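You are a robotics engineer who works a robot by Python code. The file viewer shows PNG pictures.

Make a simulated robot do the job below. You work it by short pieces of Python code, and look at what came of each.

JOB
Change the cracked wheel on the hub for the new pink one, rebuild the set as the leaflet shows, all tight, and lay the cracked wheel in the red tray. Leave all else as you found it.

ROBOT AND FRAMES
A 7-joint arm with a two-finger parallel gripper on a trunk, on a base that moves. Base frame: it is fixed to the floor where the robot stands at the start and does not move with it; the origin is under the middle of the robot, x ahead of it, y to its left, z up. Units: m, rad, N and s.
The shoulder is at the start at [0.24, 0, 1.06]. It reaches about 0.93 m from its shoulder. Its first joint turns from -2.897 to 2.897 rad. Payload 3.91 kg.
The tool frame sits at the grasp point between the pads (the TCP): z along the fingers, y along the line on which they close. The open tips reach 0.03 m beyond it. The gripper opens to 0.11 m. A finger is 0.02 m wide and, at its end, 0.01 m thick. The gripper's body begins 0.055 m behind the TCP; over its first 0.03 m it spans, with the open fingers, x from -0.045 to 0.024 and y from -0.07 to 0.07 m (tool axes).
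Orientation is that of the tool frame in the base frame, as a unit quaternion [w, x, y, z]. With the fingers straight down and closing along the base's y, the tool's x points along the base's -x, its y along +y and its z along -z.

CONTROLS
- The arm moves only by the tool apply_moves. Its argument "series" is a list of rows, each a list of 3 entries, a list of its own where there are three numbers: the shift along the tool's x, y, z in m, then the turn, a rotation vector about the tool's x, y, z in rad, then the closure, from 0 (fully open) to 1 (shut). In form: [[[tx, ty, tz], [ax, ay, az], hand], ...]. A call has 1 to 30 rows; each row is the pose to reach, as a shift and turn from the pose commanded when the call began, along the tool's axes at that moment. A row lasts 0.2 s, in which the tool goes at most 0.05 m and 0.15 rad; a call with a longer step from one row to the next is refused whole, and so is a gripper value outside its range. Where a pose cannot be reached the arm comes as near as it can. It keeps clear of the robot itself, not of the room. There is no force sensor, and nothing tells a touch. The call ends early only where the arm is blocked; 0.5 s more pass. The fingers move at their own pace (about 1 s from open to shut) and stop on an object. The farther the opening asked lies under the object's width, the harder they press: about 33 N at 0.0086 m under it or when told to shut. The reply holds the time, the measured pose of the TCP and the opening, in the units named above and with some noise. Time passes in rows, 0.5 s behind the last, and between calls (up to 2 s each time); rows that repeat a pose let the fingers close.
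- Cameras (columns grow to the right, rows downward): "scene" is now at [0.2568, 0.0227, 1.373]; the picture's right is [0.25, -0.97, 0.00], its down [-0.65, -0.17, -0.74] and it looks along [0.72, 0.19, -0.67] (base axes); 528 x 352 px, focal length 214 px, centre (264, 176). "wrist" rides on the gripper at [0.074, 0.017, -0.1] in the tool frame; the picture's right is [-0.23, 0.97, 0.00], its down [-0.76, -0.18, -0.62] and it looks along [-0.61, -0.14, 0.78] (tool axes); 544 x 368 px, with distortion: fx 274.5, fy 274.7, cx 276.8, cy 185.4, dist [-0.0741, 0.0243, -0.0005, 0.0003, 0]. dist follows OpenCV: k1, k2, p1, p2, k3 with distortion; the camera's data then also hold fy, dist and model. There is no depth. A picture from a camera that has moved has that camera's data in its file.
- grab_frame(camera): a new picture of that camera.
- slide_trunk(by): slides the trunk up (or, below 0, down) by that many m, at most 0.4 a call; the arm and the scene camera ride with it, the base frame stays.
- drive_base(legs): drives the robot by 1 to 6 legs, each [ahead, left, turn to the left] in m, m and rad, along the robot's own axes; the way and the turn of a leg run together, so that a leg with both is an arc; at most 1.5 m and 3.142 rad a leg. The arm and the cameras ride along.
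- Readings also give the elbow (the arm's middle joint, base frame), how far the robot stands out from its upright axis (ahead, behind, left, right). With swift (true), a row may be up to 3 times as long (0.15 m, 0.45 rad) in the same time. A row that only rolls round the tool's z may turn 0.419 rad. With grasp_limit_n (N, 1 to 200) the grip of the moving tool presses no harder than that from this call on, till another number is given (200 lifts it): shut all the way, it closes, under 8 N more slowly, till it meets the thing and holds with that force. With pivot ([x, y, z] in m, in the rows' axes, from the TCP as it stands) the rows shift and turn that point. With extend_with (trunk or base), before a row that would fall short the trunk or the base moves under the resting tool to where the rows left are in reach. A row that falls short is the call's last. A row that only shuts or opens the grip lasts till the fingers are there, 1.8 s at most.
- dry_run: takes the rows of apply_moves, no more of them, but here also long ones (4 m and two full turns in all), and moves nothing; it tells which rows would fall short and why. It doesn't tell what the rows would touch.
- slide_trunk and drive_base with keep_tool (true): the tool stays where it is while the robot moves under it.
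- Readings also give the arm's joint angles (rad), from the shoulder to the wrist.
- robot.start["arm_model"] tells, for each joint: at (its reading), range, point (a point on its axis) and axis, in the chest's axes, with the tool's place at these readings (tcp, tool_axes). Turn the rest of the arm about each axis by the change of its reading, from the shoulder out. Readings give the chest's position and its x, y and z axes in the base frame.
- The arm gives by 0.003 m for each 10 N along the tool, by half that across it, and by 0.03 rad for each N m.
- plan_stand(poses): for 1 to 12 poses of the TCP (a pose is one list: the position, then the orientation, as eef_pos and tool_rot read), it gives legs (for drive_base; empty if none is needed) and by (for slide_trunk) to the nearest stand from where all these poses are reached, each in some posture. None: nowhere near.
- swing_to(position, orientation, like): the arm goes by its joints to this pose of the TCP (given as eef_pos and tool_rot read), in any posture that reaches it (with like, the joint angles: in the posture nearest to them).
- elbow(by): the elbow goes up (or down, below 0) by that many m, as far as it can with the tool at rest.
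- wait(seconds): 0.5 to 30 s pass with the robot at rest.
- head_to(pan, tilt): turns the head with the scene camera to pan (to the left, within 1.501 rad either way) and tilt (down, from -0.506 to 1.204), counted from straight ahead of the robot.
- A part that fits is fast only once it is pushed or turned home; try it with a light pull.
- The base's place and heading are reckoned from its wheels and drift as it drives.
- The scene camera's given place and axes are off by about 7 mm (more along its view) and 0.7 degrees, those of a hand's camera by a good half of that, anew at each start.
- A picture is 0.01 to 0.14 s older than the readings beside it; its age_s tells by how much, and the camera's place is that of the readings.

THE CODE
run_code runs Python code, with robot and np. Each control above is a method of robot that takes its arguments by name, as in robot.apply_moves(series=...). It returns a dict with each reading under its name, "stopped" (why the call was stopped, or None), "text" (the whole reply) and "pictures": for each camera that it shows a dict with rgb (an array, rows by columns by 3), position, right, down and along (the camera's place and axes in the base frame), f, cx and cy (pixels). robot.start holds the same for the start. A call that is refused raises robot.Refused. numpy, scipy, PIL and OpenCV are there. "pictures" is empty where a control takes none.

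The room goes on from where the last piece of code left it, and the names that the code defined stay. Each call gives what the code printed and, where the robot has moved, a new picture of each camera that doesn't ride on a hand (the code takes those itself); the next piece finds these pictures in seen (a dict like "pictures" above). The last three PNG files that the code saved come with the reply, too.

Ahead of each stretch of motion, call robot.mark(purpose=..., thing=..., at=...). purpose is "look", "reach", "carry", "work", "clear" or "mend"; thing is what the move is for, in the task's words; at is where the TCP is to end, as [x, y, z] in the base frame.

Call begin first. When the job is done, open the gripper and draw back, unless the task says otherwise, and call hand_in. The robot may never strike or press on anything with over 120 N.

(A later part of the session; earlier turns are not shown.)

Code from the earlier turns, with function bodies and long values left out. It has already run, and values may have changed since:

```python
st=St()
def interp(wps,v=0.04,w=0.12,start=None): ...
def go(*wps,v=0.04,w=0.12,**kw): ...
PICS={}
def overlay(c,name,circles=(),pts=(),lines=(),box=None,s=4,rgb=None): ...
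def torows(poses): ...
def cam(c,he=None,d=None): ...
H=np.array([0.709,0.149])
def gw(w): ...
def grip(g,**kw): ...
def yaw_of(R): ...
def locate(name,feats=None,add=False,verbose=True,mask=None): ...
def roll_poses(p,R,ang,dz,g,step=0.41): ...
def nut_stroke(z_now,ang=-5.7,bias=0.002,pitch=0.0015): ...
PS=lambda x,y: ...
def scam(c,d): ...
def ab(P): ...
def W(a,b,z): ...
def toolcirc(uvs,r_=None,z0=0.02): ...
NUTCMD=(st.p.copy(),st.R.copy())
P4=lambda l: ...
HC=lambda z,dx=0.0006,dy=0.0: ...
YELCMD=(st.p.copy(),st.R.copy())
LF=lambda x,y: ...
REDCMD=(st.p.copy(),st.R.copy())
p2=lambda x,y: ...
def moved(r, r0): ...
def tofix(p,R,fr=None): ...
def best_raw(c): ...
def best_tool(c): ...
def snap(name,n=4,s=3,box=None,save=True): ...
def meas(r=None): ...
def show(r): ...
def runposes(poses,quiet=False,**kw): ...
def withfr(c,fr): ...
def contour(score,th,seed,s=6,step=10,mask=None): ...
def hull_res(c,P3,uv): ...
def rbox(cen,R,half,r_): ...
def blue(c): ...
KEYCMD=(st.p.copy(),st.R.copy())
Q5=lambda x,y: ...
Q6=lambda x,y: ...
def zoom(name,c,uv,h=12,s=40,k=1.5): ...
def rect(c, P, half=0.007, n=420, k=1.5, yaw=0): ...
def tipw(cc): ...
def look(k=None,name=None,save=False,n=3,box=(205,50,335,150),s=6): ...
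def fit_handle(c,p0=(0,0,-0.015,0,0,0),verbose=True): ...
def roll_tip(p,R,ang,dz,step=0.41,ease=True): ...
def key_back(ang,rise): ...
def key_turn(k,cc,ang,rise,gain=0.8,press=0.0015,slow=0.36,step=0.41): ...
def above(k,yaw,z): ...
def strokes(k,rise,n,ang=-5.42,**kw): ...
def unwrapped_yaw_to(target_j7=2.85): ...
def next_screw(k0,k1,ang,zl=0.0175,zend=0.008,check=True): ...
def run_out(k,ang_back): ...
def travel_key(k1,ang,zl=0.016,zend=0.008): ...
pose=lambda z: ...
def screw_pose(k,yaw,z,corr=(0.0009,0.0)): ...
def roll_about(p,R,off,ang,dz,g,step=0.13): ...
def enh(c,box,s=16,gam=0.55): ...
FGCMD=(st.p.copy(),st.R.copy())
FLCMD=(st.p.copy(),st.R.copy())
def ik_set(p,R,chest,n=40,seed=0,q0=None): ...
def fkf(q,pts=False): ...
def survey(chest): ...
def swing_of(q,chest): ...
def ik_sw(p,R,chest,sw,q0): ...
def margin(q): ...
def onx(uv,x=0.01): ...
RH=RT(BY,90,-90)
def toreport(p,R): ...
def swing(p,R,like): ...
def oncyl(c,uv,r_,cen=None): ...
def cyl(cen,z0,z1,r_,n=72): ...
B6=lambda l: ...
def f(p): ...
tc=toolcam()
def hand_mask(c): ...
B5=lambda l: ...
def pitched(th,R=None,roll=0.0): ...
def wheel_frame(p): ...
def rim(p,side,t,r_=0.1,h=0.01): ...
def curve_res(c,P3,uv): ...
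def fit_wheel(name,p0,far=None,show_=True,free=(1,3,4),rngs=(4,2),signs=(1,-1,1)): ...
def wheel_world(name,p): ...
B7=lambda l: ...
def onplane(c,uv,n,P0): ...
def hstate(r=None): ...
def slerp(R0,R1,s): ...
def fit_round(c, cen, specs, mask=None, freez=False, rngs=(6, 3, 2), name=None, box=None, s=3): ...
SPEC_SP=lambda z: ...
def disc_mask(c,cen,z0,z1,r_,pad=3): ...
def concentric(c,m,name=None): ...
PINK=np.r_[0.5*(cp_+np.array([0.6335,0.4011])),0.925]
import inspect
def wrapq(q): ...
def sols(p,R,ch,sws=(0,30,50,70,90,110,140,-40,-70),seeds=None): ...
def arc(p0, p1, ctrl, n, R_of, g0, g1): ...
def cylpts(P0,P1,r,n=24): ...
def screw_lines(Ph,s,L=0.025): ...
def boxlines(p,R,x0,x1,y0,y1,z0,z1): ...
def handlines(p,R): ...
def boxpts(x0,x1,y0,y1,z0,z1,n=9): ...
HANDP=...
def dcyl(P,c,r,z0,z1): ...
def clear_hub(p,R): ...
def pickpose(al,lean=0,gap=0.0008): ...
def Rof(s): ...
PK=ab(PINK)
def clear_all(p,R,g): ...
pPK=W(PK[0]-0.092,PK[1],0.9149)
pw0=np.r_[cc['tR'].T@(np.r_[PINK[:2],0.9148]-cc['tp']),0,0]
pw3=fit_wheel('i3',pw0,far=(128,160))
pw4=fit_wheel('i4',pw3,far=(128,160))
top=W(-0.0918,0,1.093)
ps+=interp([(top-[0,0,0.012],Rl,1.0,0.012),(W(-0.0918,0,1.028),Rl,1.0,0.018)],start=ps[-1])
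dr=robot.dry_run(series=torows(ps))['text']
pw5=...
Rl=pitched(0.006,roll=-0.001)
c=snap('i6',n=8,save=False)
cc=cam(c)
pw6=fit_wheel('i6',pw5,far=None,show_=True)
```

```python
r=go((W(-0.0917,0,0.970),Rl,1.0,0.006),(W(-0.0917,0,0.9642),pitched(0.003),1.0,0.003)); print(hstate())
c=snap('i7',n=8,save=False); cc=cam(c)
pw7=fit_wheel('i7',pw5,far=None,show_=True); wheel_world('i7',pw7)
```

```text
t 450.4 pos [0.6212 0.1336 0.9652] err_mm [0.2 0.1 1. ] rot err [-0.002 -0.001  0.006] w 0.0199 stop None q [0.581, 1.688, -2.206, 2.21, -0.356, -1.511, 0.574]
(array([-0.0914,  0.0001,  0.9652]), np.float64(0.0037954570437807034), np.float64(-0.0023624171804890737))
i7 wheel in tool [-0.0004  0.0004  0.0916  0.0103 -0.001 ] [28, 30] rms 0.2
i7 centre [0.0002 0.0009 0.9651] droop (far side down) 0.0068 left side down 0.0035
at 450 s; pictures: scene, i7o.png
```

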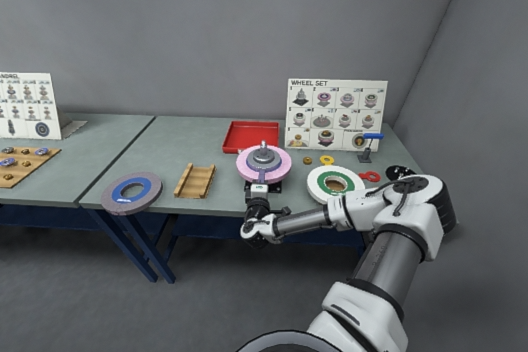

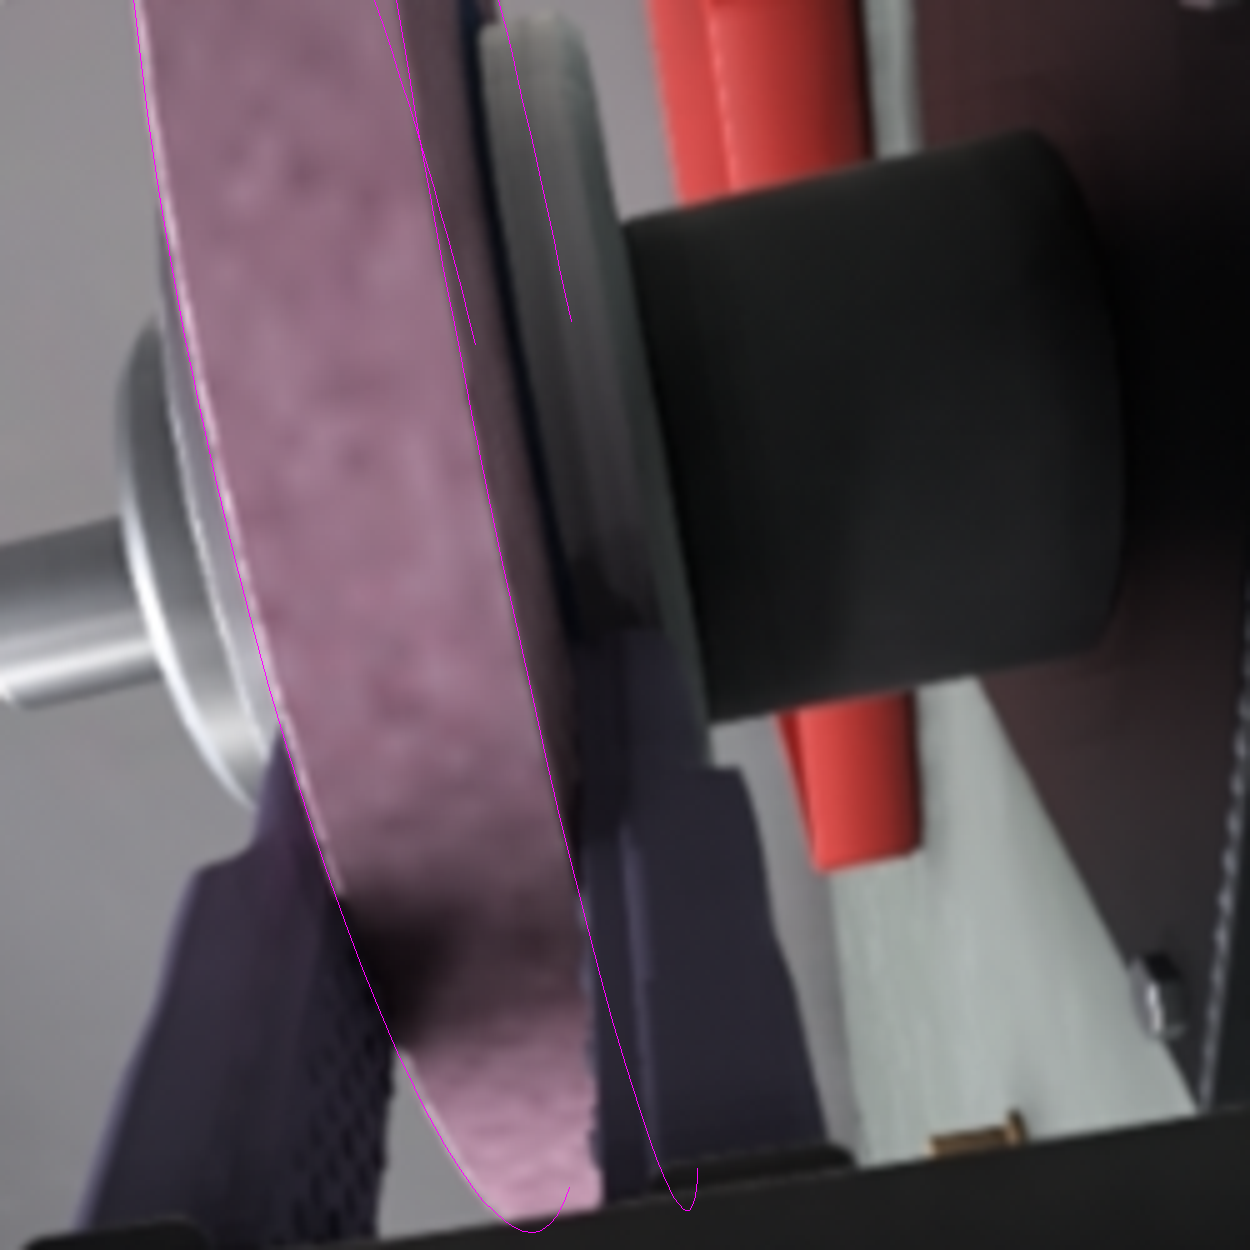

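```python
robot.mark(purpose='clear',thing='new pink wheel',at=W(-0.145,0,0.9655).tolist())
r=runposes([(W(-0.0917,0,0.9652),RH,gw(0.030))])
r=go((W(-0.10,0,0.9655),RH,gw(0.031),0.01),(W(-0.142,0,0.9655),RH,gw(0.031),0.022))
c=snap('i8',n=6,save=False); cc=cam(c)
overlay(cc,'t.png',circles=[(*H,0.9755,0.1),(*H,0.9555,0.1),(*H,0.9915,0.06),(*H,1.006,0.038)],box=(150,0,420,260),s=4)
preW=W(-0.192,-0.2605,0.9155)
ps=arc(st.p,preW+[0,0,0.008],[W(-0.165,-0.06,0.966),W(-0.195,-0.26,0.985)],10,lambda s:RH,st.g,gw(0.031))+[(preW,RH,gw(0.031))]
def clear_all2(p,R,g):
    w=(1-g)*0.055
    P=p+np.vstack([HANDP,boxpts(-0.01,0.01,-w-0.012,w+0.012,-0.055,0.03,5)])@R.T
    return np.r_[clear_all(p,R,g)[[3,6]],np.round(1000*dcyl(P,H,0.1,0.955,0.976))]
print(np.min([clear_all2(*x) for x in ps],0))
dr=robot.dry_run(series=torows(ps))['text']; print(dr)
```

```text
t 451.1 pos [0.6218 0.1322 0.9691] err_mm [ 0.8 -1.3  3.9] rot err [-0.002 -0.002 -0.004] w 0.03 stop None q [0.585, 1.691, -2.196, 2.211, -0.344, -1.511, 0.567]
t 453.2 pos [0.5717 0.1249 0.9655] err_mm [0.2 0.4 0. ] rot err [ 0.    -0.004 -0.   ] w 0.0311 stop None q [0.595, 1.665, -2.258, 2.33, -0.408, -1.637, 0.552]
[16.  9. 22.]
every row is in reach
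at 453 s; pictures: scene, t.png
```

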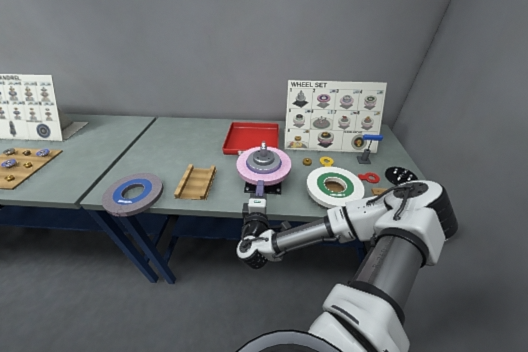

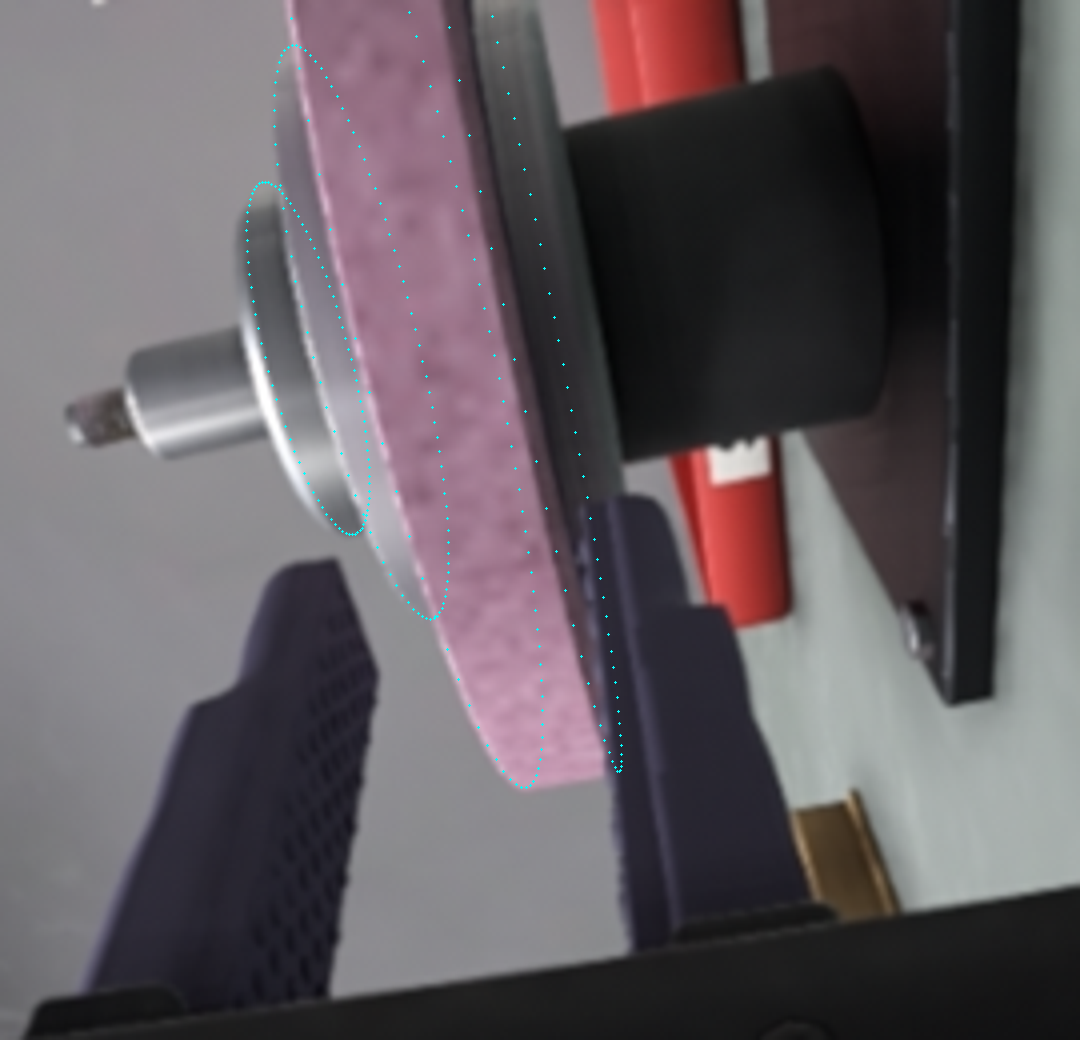

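```python
robot.mark(purpose='reach',thing='white wheel',at=W(-0.136,-0.2605,0.914).tolist())
r=runposes(ps)
c=snap('j1',n=6,save=False); cc=cam(c)
WH=W(-0.0445,-0.2605,0.914)
overlay(cc,'t.png',circles=[(WH[0],WH[1],0.924,0.1),(WH[0],WH[1],0.904,0.1)],box=(150,0,420,260),s=4)
ce=cam(PICS['e1'])
overlay(ce,'t2.png',circles=[(WH[0],WH[1],0.924,0.1),(WH[0],WH[1],0.924,0.0385)],box=(0,40,260,280),s=4)
```

```text
t 456.0 pos [ 0.5697 -0.141   0.9155] err_mm [ 0.6 -0.2  0. ] rot err [-0.002 -0.004 -0.002] w 0.0311 stop None q [1.452, 1.665, -2.314, 2.26, -1.021, -0.927, 0.813]
at 456 s; pictures: scene, t.png, t2.png
```

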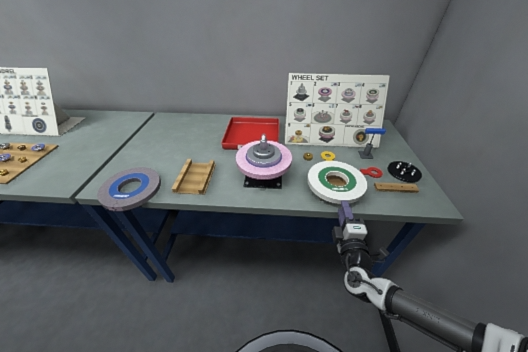

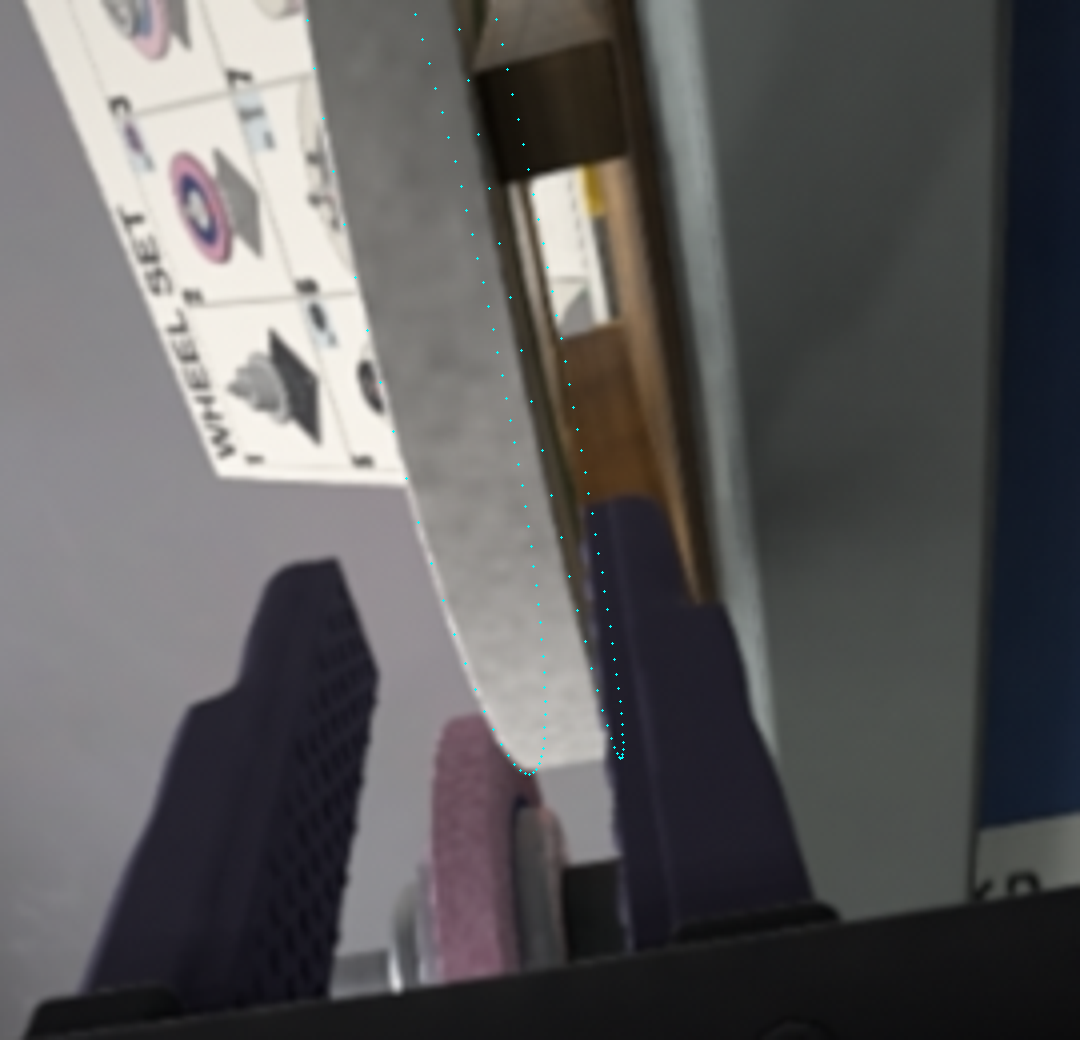

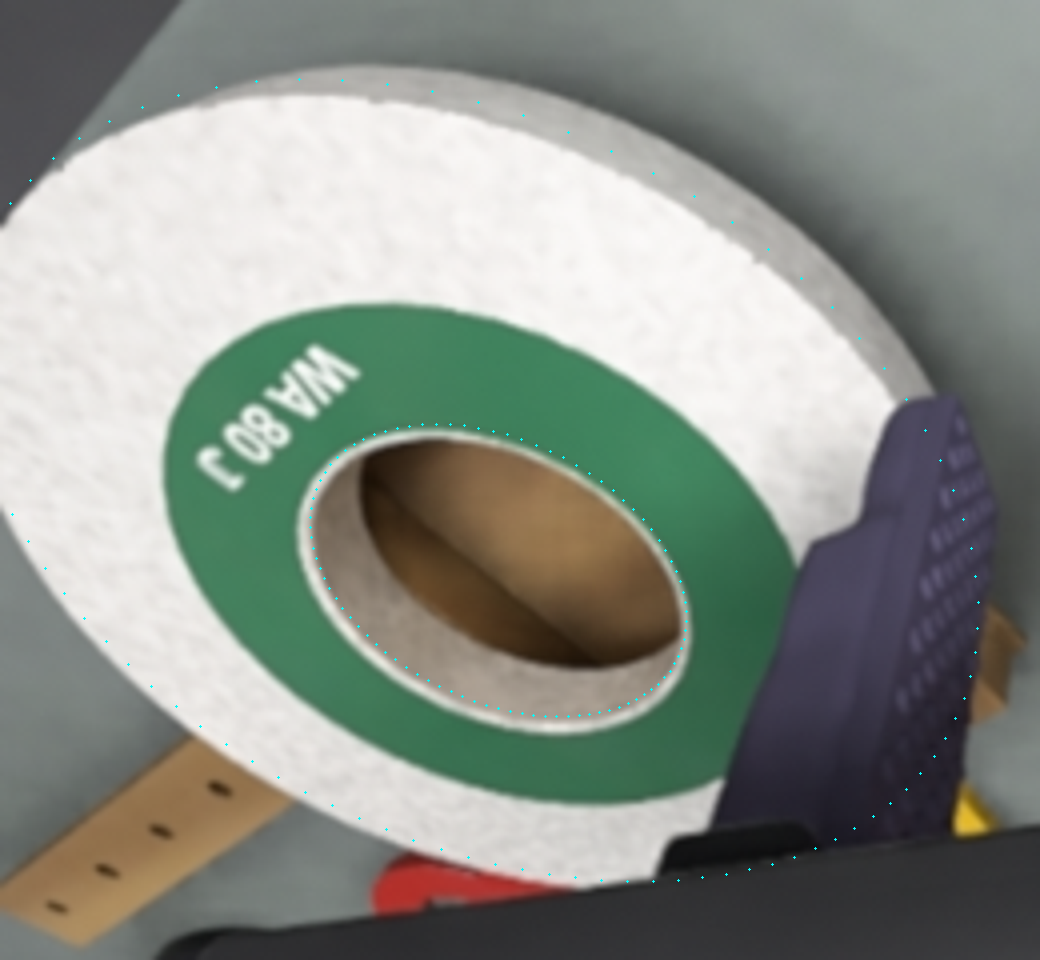

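```python
pW=W(-0.136,-0.2605,0.9142)
r=go((W(-0.168,-0.2605,0.9145),RH,gw(0.029),0.016),(W(-0.140,-0.2605,0.9142),RH,gw(0.027),0.016),(pW,RH,gw(0.024),0.004))
r=runposes([(pW,RH,1.0)])
c=snap('j2',n=6,save=False); cc=cam(c)
pw0=np.r_[cc['tR'].T@(WH-cc['tp']),0,0]; print(pw0)
robot.mark(purpose='carry',thing='white wheel',at=W(-0.0915,0,1.0018).tolist())
r=runposes([(pW+[0,0,0.003],pitched(0.016),1.0),(pW+[0,0,0.007],pitched(0.03),1.0),(pW+[0,0,0.015],pitched(0.03),1.0),(pW+[0,0,0.028],pitched(0.02),1.0)])
c=snap('j3',n=6,save=False); cc=cam(c)
tcj=dict(tc); tcj['rgb']=c['rgb']
overlay(tcj,'t.png',lines=[rim(pw0,s__,np.linspace(-60,180,80)) for s__ in (1,-1)],box=(170,0,420,250),s=5)
print(hstate())
```

```text
t 457.5 pos [ 0.6241 -0.1309  0.9147] err_mm [-0.1 -0.2  0.5] rot err [ 0.    -0.002  0.002] w 0.0238 stop None q [1.333, 1.625, -2.25, 2.133, -0.937, -0.888, 0.806]
t 458.0 pos [ 0.6242 -0.1308  0.9143] err_mm [ 0.  -0.1  0.1] rot err [ 0.001 -0.001  0.003] w 0.02 stop None q [1.333, 1.625, -2.25, 2.133, -0.935, -0.888, 0.806]
[0.0005 0.0002 0.0919 0.     0.    ]
t 459.4 pos [ 0.6248 -0.1304  0.9411] err_mm [ 0.6  0.3 -1.1] rot err [-0.001  0.012  0.002] w 0.02 stop None q [1.346, 1.665, -2.218, 2.166, -0.901, -0.885, 0.801]
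(array([-0.1353, -0.2603,  0.9411]), np.float64(0.00814744170330528), np.float64(0.0012636032285862075))
at 459 s; pictures: scene, t.png
```

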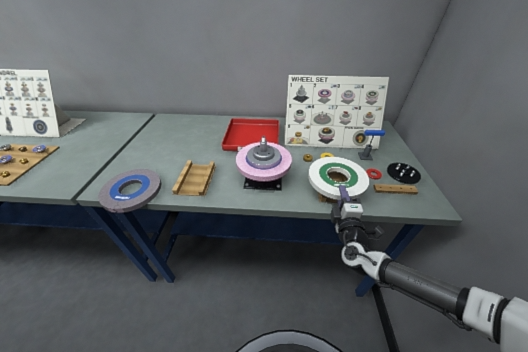

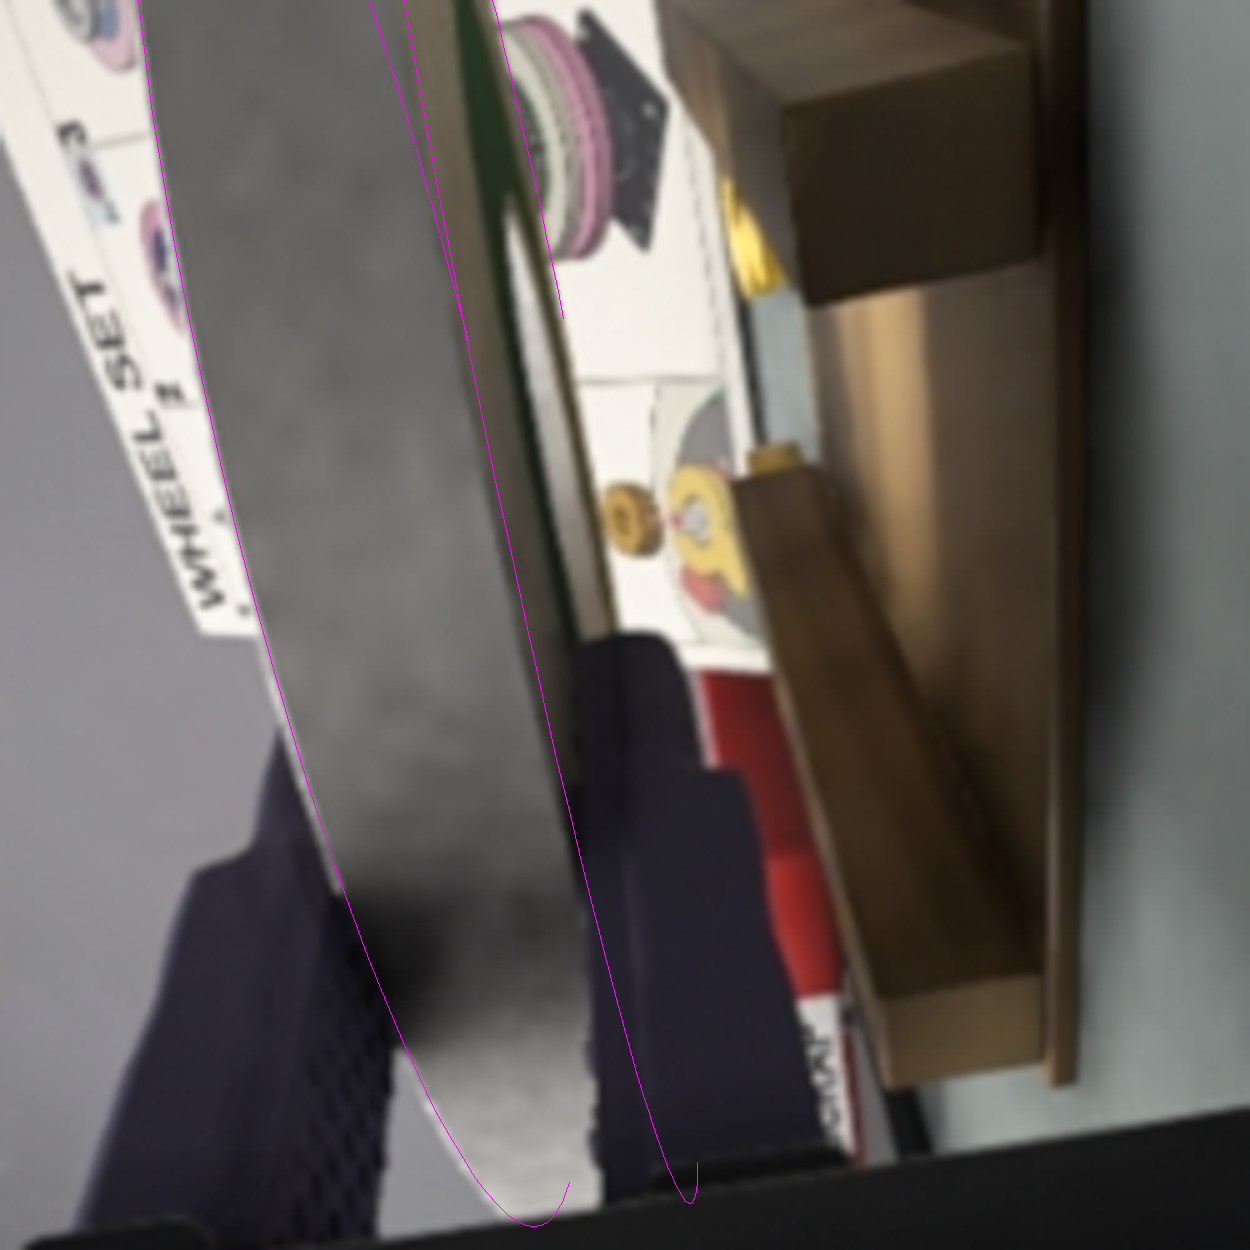

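```python
Rl=pitched(0.003)
top=W(-0.0916,0,1.093)
ps=arc(st.p,top,[st.p+[0,0,0.17],W(-0.11,-0.17,1.11),W(-0.092,-0.03,1.11)],14,lambda s:slerp(st.R,Rl,min(1,1.5*s)),1.0,1.0)
ps+=interp([(top-[0,0,0.012],Rl,1.0,0.012),(W(-0.0916,0,1.028),Rl,1.0,0.018)],start=ps[-1])
print([np.round(ab(p),3).tolist() for p,R,g in ps])
dr=robot.dry_run(series=torows(ps))['text']; print(dr)
if 'every row' in dr:
    r=runposes(ps)
    c=snap('j4',n=8,save=False); cc=cam(c)
    pw=np.array([0.0002,-0.0001,0.0916,0.003,0]); wheel_world('j4',pw); print(hstate())
    Ln=[cc['tp']+rim(pw,s__,np.linspace(-60,180,80))@cc['tR'].T for s__ in (1,-1)]+[cc['tp']+rim(pw,-1,np.linspace(0,360,80),r_=0.0385)@cc['tR'].T]
    overlay(cc,'t.png',circles=[(*H,1.006,0.038),(*H,1.009,0.035),(*H,0.9915,0.06),(*H,0.9755,0.1)],lines=Ln,box=(190,0,430,250),s=5)
```

```text
[[-0.136, -0.26, 0.969], [-0.135, -0.256, 0.995], [-0.133, -0.25, 1.02], [-0.131, -0.239, 1.044], [-0.127, -0.223, 1.065], [-0.122, -0.203, 1.081], [-0.118, -0.18, 1.092], [-0.113, -0.155, 1.099], [-0.108, -0.129, 1.103], [-0.104, -0.103, 1.105], [-0.1, -0.077, 1.105], [-0.097, -0.051, 1.103], [-0.093, -0.025, 1.1], [-0.092, 0.0, 1.093], [-0.092, 0.0, 1.081], [-0.092, 0.0, 1.063], [-0.092, 0.0, 1.046], [-0.092, 0.0, 1.028]]
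every row is in reach
t 463.5 pos [0.6224 0.1343 1.0266] err_mm [ 1.3  0.8 -1.4] rot err [-0.004  0.008  0.005] w 0.02 stop None q [0.695, 1.747, -1.972, 2.307, -0.201, -1.433, 0.417]
j4 centre [0.002  0.0004 1.0259] droop (far side down) 0.0068 left side down 0.0032
(array([-0.0901,  0.0005,  1.0266]), np.float64(-0.00525718173041817), np.float64(-0.0025250478948763977))
at 463 s; pictures: scene, t.png
```

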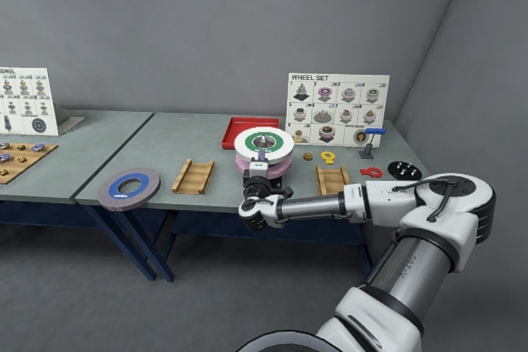

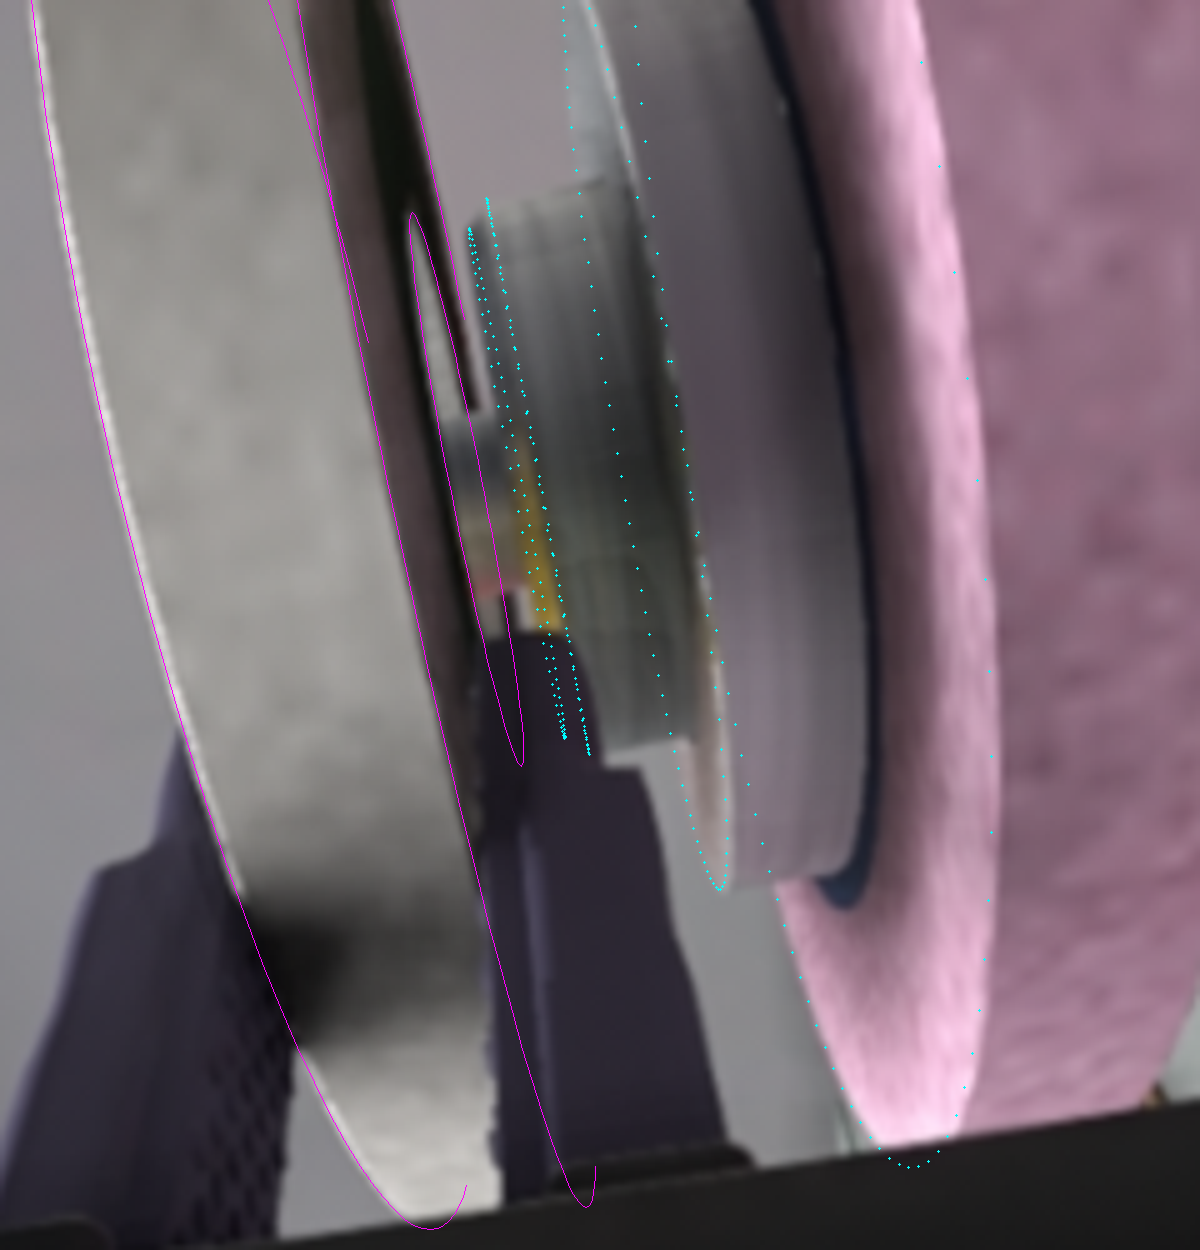

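```python
Rl=pitched(0.008,roll=0.002)
r=go((W(-0.0927,-0.0002,1.022),Rl,1.0,0.004),(W(-0.0925,-0.0002,1.010),Rl,1.0,0.004)); print(hstate())
if meas()[0][2]-st.p[2]<0.003:
    r=go((W(-0.092,0,1.0006),pitched(0.005),1.0,0.003)); print(hstate())
c=snap('j5',n=8,save=False); cc=cam(c); wheel_world('j5',pw)
Ln=[cc['tp']+rim(pw,s__,np.linspace(-60,180,80))@cc['tR'].T for s__ in (1,-1)]
overlay(cc,'t.png',circles=[(*H,0.9915,0.06),(*H,0.9755,0.1)],lines=Ln,box=(190,0,430,250),s=5)
```

```text
t 464.9 pos [0.6202 0.1342 1.0086] err_mm [-0.   1.  -1.4] rot err [0.003 0.    0.002] w 0.02 stop None q [0.682, 1.703, -2.014, 2.292, -0.264, -1.452, 0.429]
(array([-0.0923,  0.0008,  1.0086]), np.float64(0.008511259374481384), np.float64(0.005246310687958444))
t 465.9 pos [0.6211 0.134  1.    ] err_mm [ 0.4  0.6 -0.6] rot err [-0.001 -0.004  0.005] w 0.02 stop None q [0.677, 1.691, -2.032, 2.281, -0.281, -1.454, 0.429]
(array([-0.0915,  0.0005,  1.    ]), np.float64(0.008870574841661094), np.float64(-0.0018287369810034426))
j5 centre [-0.0003  0.0006  1.0011] droop (far side down) -0.0052 left side down 0.0025
at 466 s; pictures: scene, t.png
```

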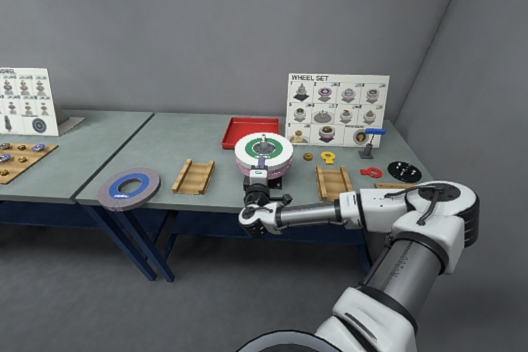

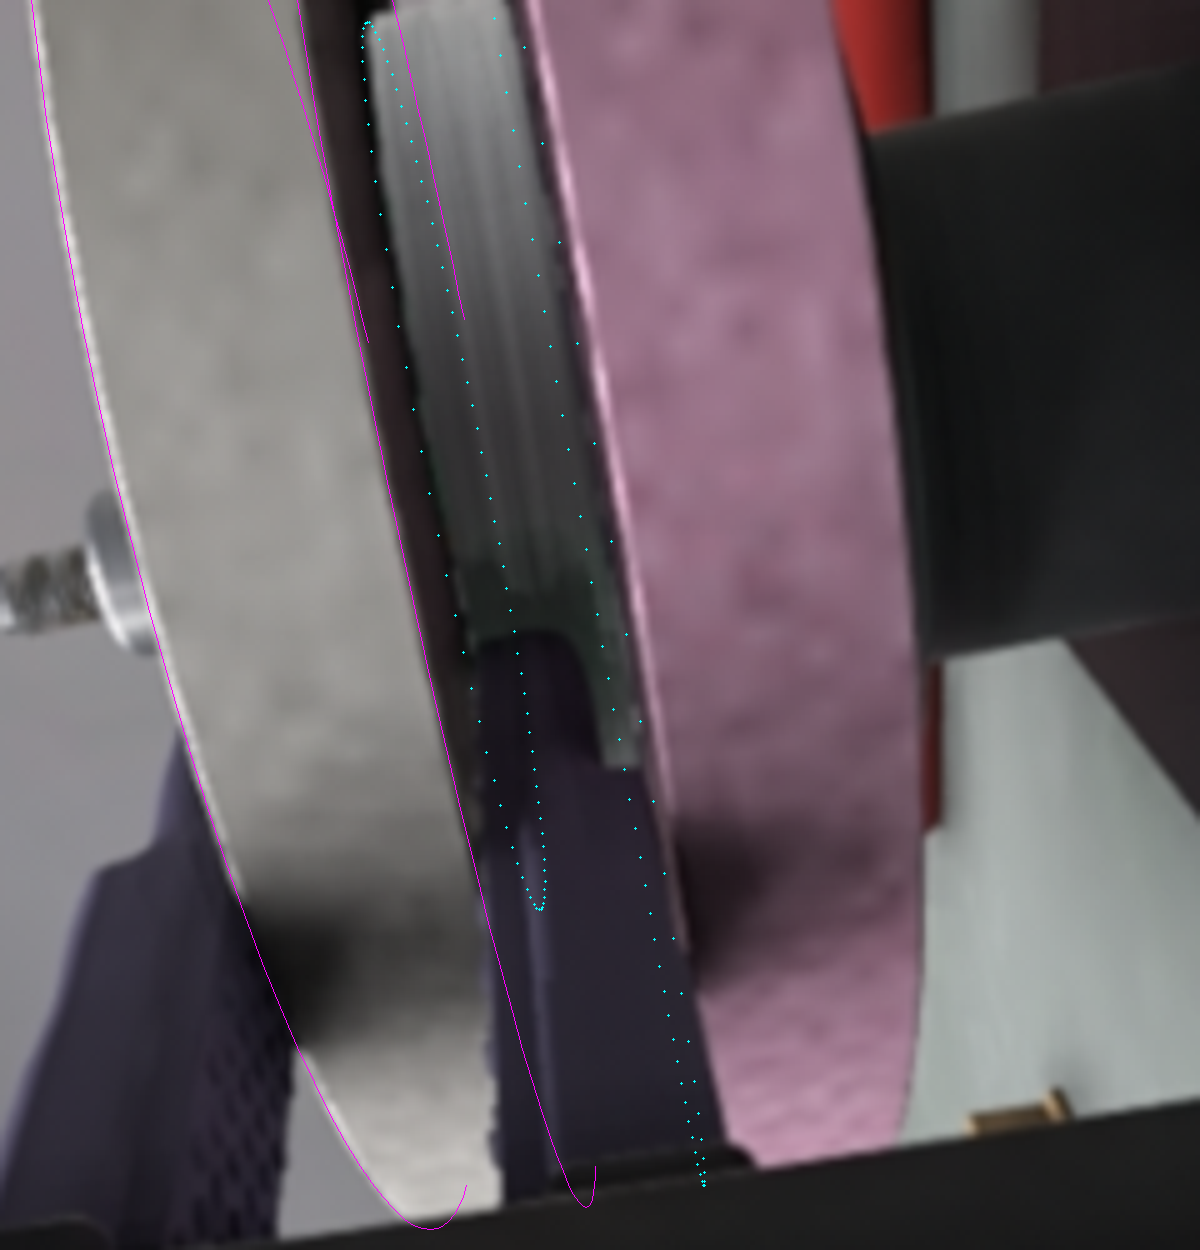

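```python
robot.mark(purpose='clear',thing='white wheel',at=W(-0.15,0,1.001).tolist())
r=runposes([(W(-0.092,0,1.0003),RH,gw(0.0238))])
print(hstate())
r=go((W(-0.098,0,1.0008),RH,gw(0.0238),0.006),(W(-0.115,0,1.001),RH,gw(0.0238),0.009),(W(-0.146,0,1.0012),RH,gw(0.027),0.016))
c=snap('j6',n=6,save=False); cc=cam(c)
overlay(cc,'t.png',circles=[(*H,1.0117,0.1),(*H,0.9917,0.1),(*H,0.9755,0.1),(*H,0.9555,0.1)],box=(170,0,440,260),s=4)
h1=cam(PICS['h1']); overlay(h1,'t2.png',circles=[(*H,1.0117,0.1),(*H,0.9917,0.1),(*H,0.9755,0.1),(*H,0.9555,0.1)],box=(170,0,440,260),s=4)
```

```text
t 466.7 pos [0.6218 0.1333 1.0021] err_mm [ 1.1 -0.1  1.8] rot err [-0.002 -0.004  0.002] w 0.0235 stop None q [0.679, 1.691, -2.025, 2.281, -0.271, -1.452, 0.426]
(array([-0.0909, -0.0003,  1.0021]), np.float64(0.0038008521426529662), np.float64(-0.002355288702811764))
t 468.5 pos [0.5681 0.1232 1.0022] err_mm [ 0.6 -0.5  1. ] rot err [-0.001 -0.001  0.001] w 0.0267 stop None q [0.709, 1.698, -2.061, 2.438, -0.3, -1.58, 0.41]
at 469 s; pictures: scene, t.png, t2.png
```

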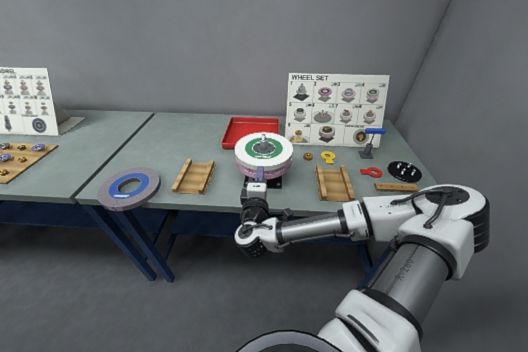

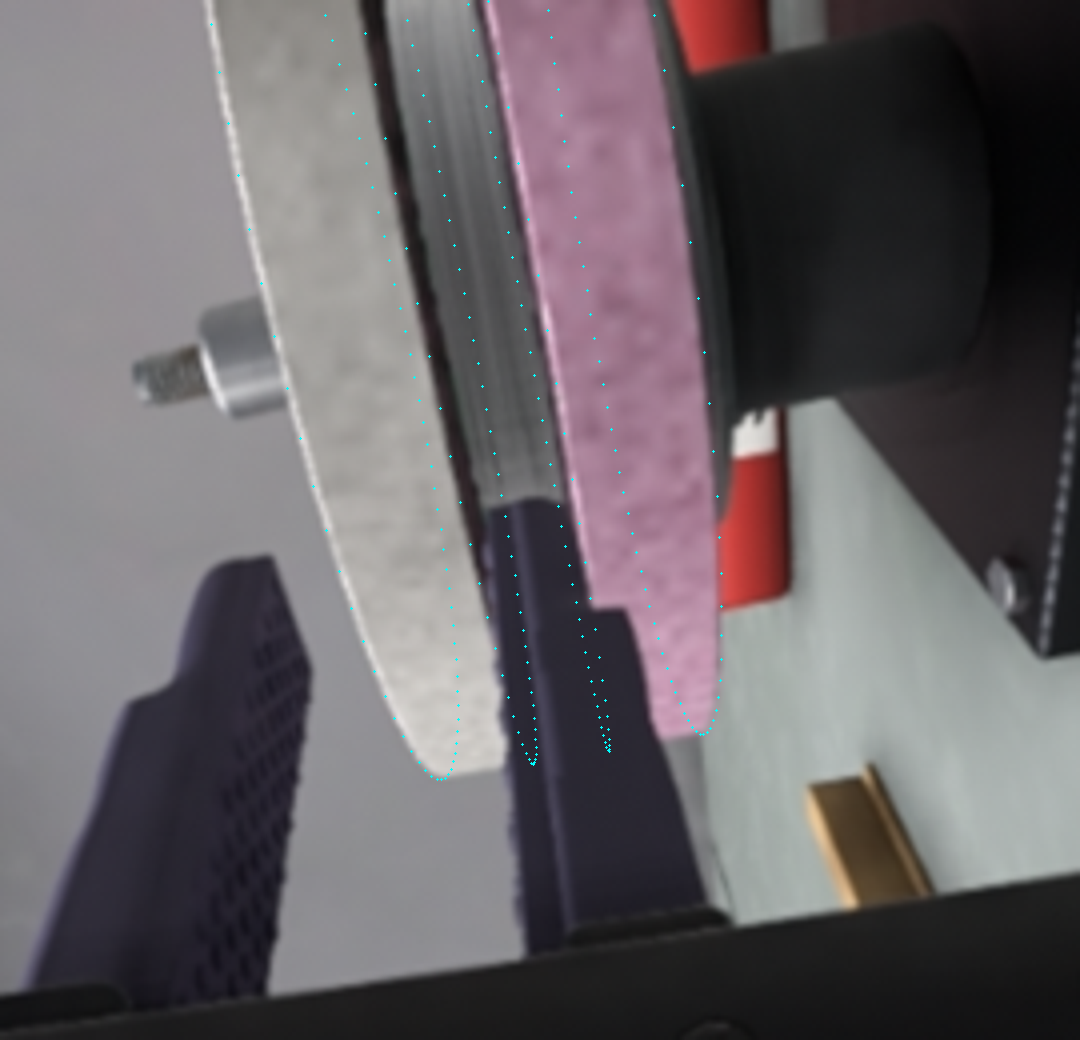

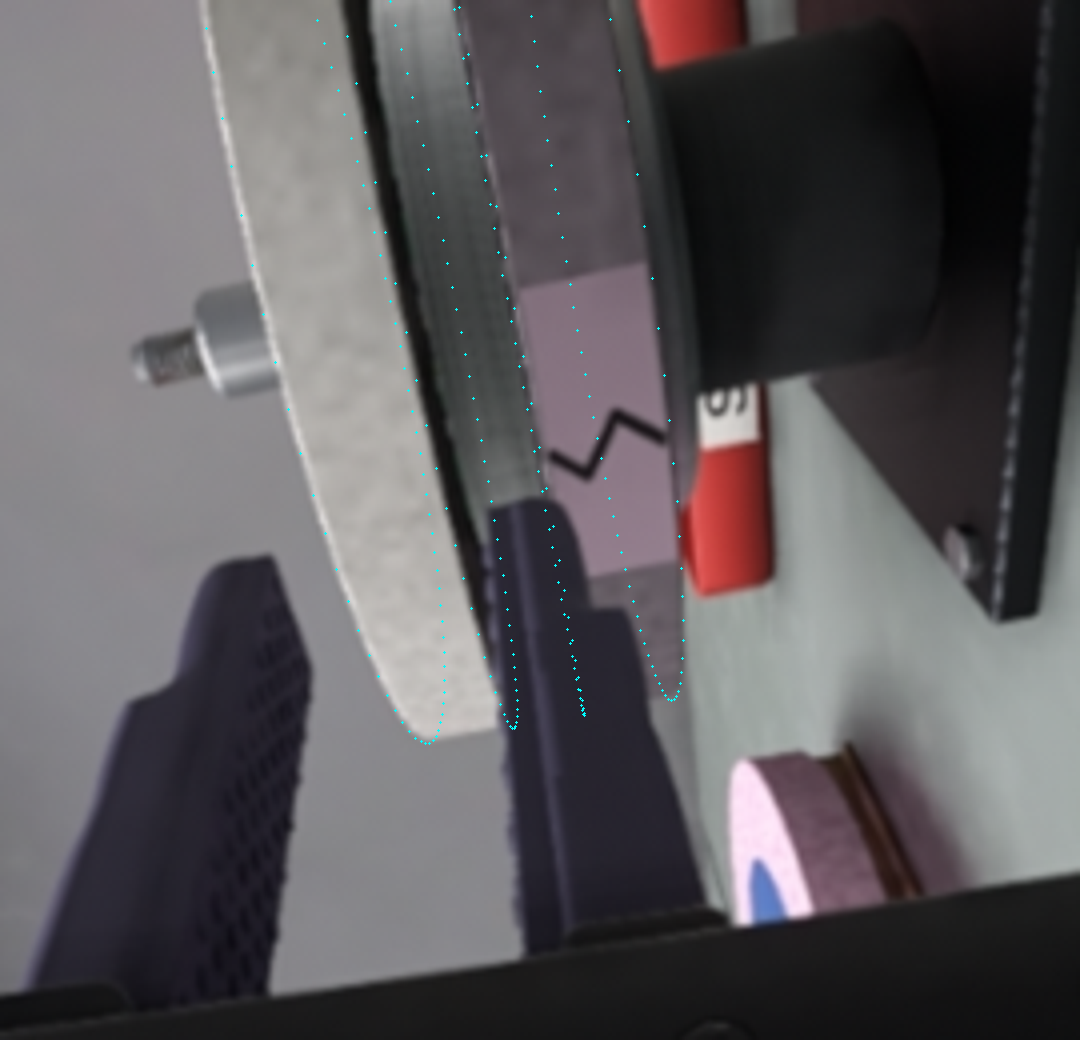

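```python
for k in ['n3','y1','y4','r1','r5','k1','k3','k5','k8','k10','x3','k13','x30','k14','k16','f1','f3','g1','g4','f4','f5','f6','f7','f8','f9']:
    c=PICS[k]; R=c['cmd'][1]; print(k,np.round(ab(c['cmd'][0]),4),round(np.degrees(np.arctan2(-R[1,0],-R[0,0])),1),np.round(c['q'],2),np.round(c['chest'],3),c['w'],c['fr'])
print(st.last['text'])
print(FGCMD,FLCMD,KEYCMD,NUTCMD,YELCMD,REDCMD)
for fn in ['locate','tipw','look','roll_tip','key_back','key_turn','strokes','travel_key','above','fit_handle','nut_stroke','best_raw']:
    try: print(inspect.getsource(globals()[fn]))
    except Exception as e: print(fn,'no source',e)
```

```text
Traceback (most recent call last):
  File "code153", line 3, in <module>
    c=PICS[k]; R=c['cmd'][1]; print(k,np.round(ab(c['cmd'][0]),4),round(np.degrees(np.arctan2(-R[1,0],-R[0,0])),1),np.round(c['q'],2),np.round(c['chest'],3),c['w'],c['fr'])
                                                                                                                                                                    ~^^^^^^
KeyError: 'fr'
at 469 s; pictures: none, as the robot has not moved
```

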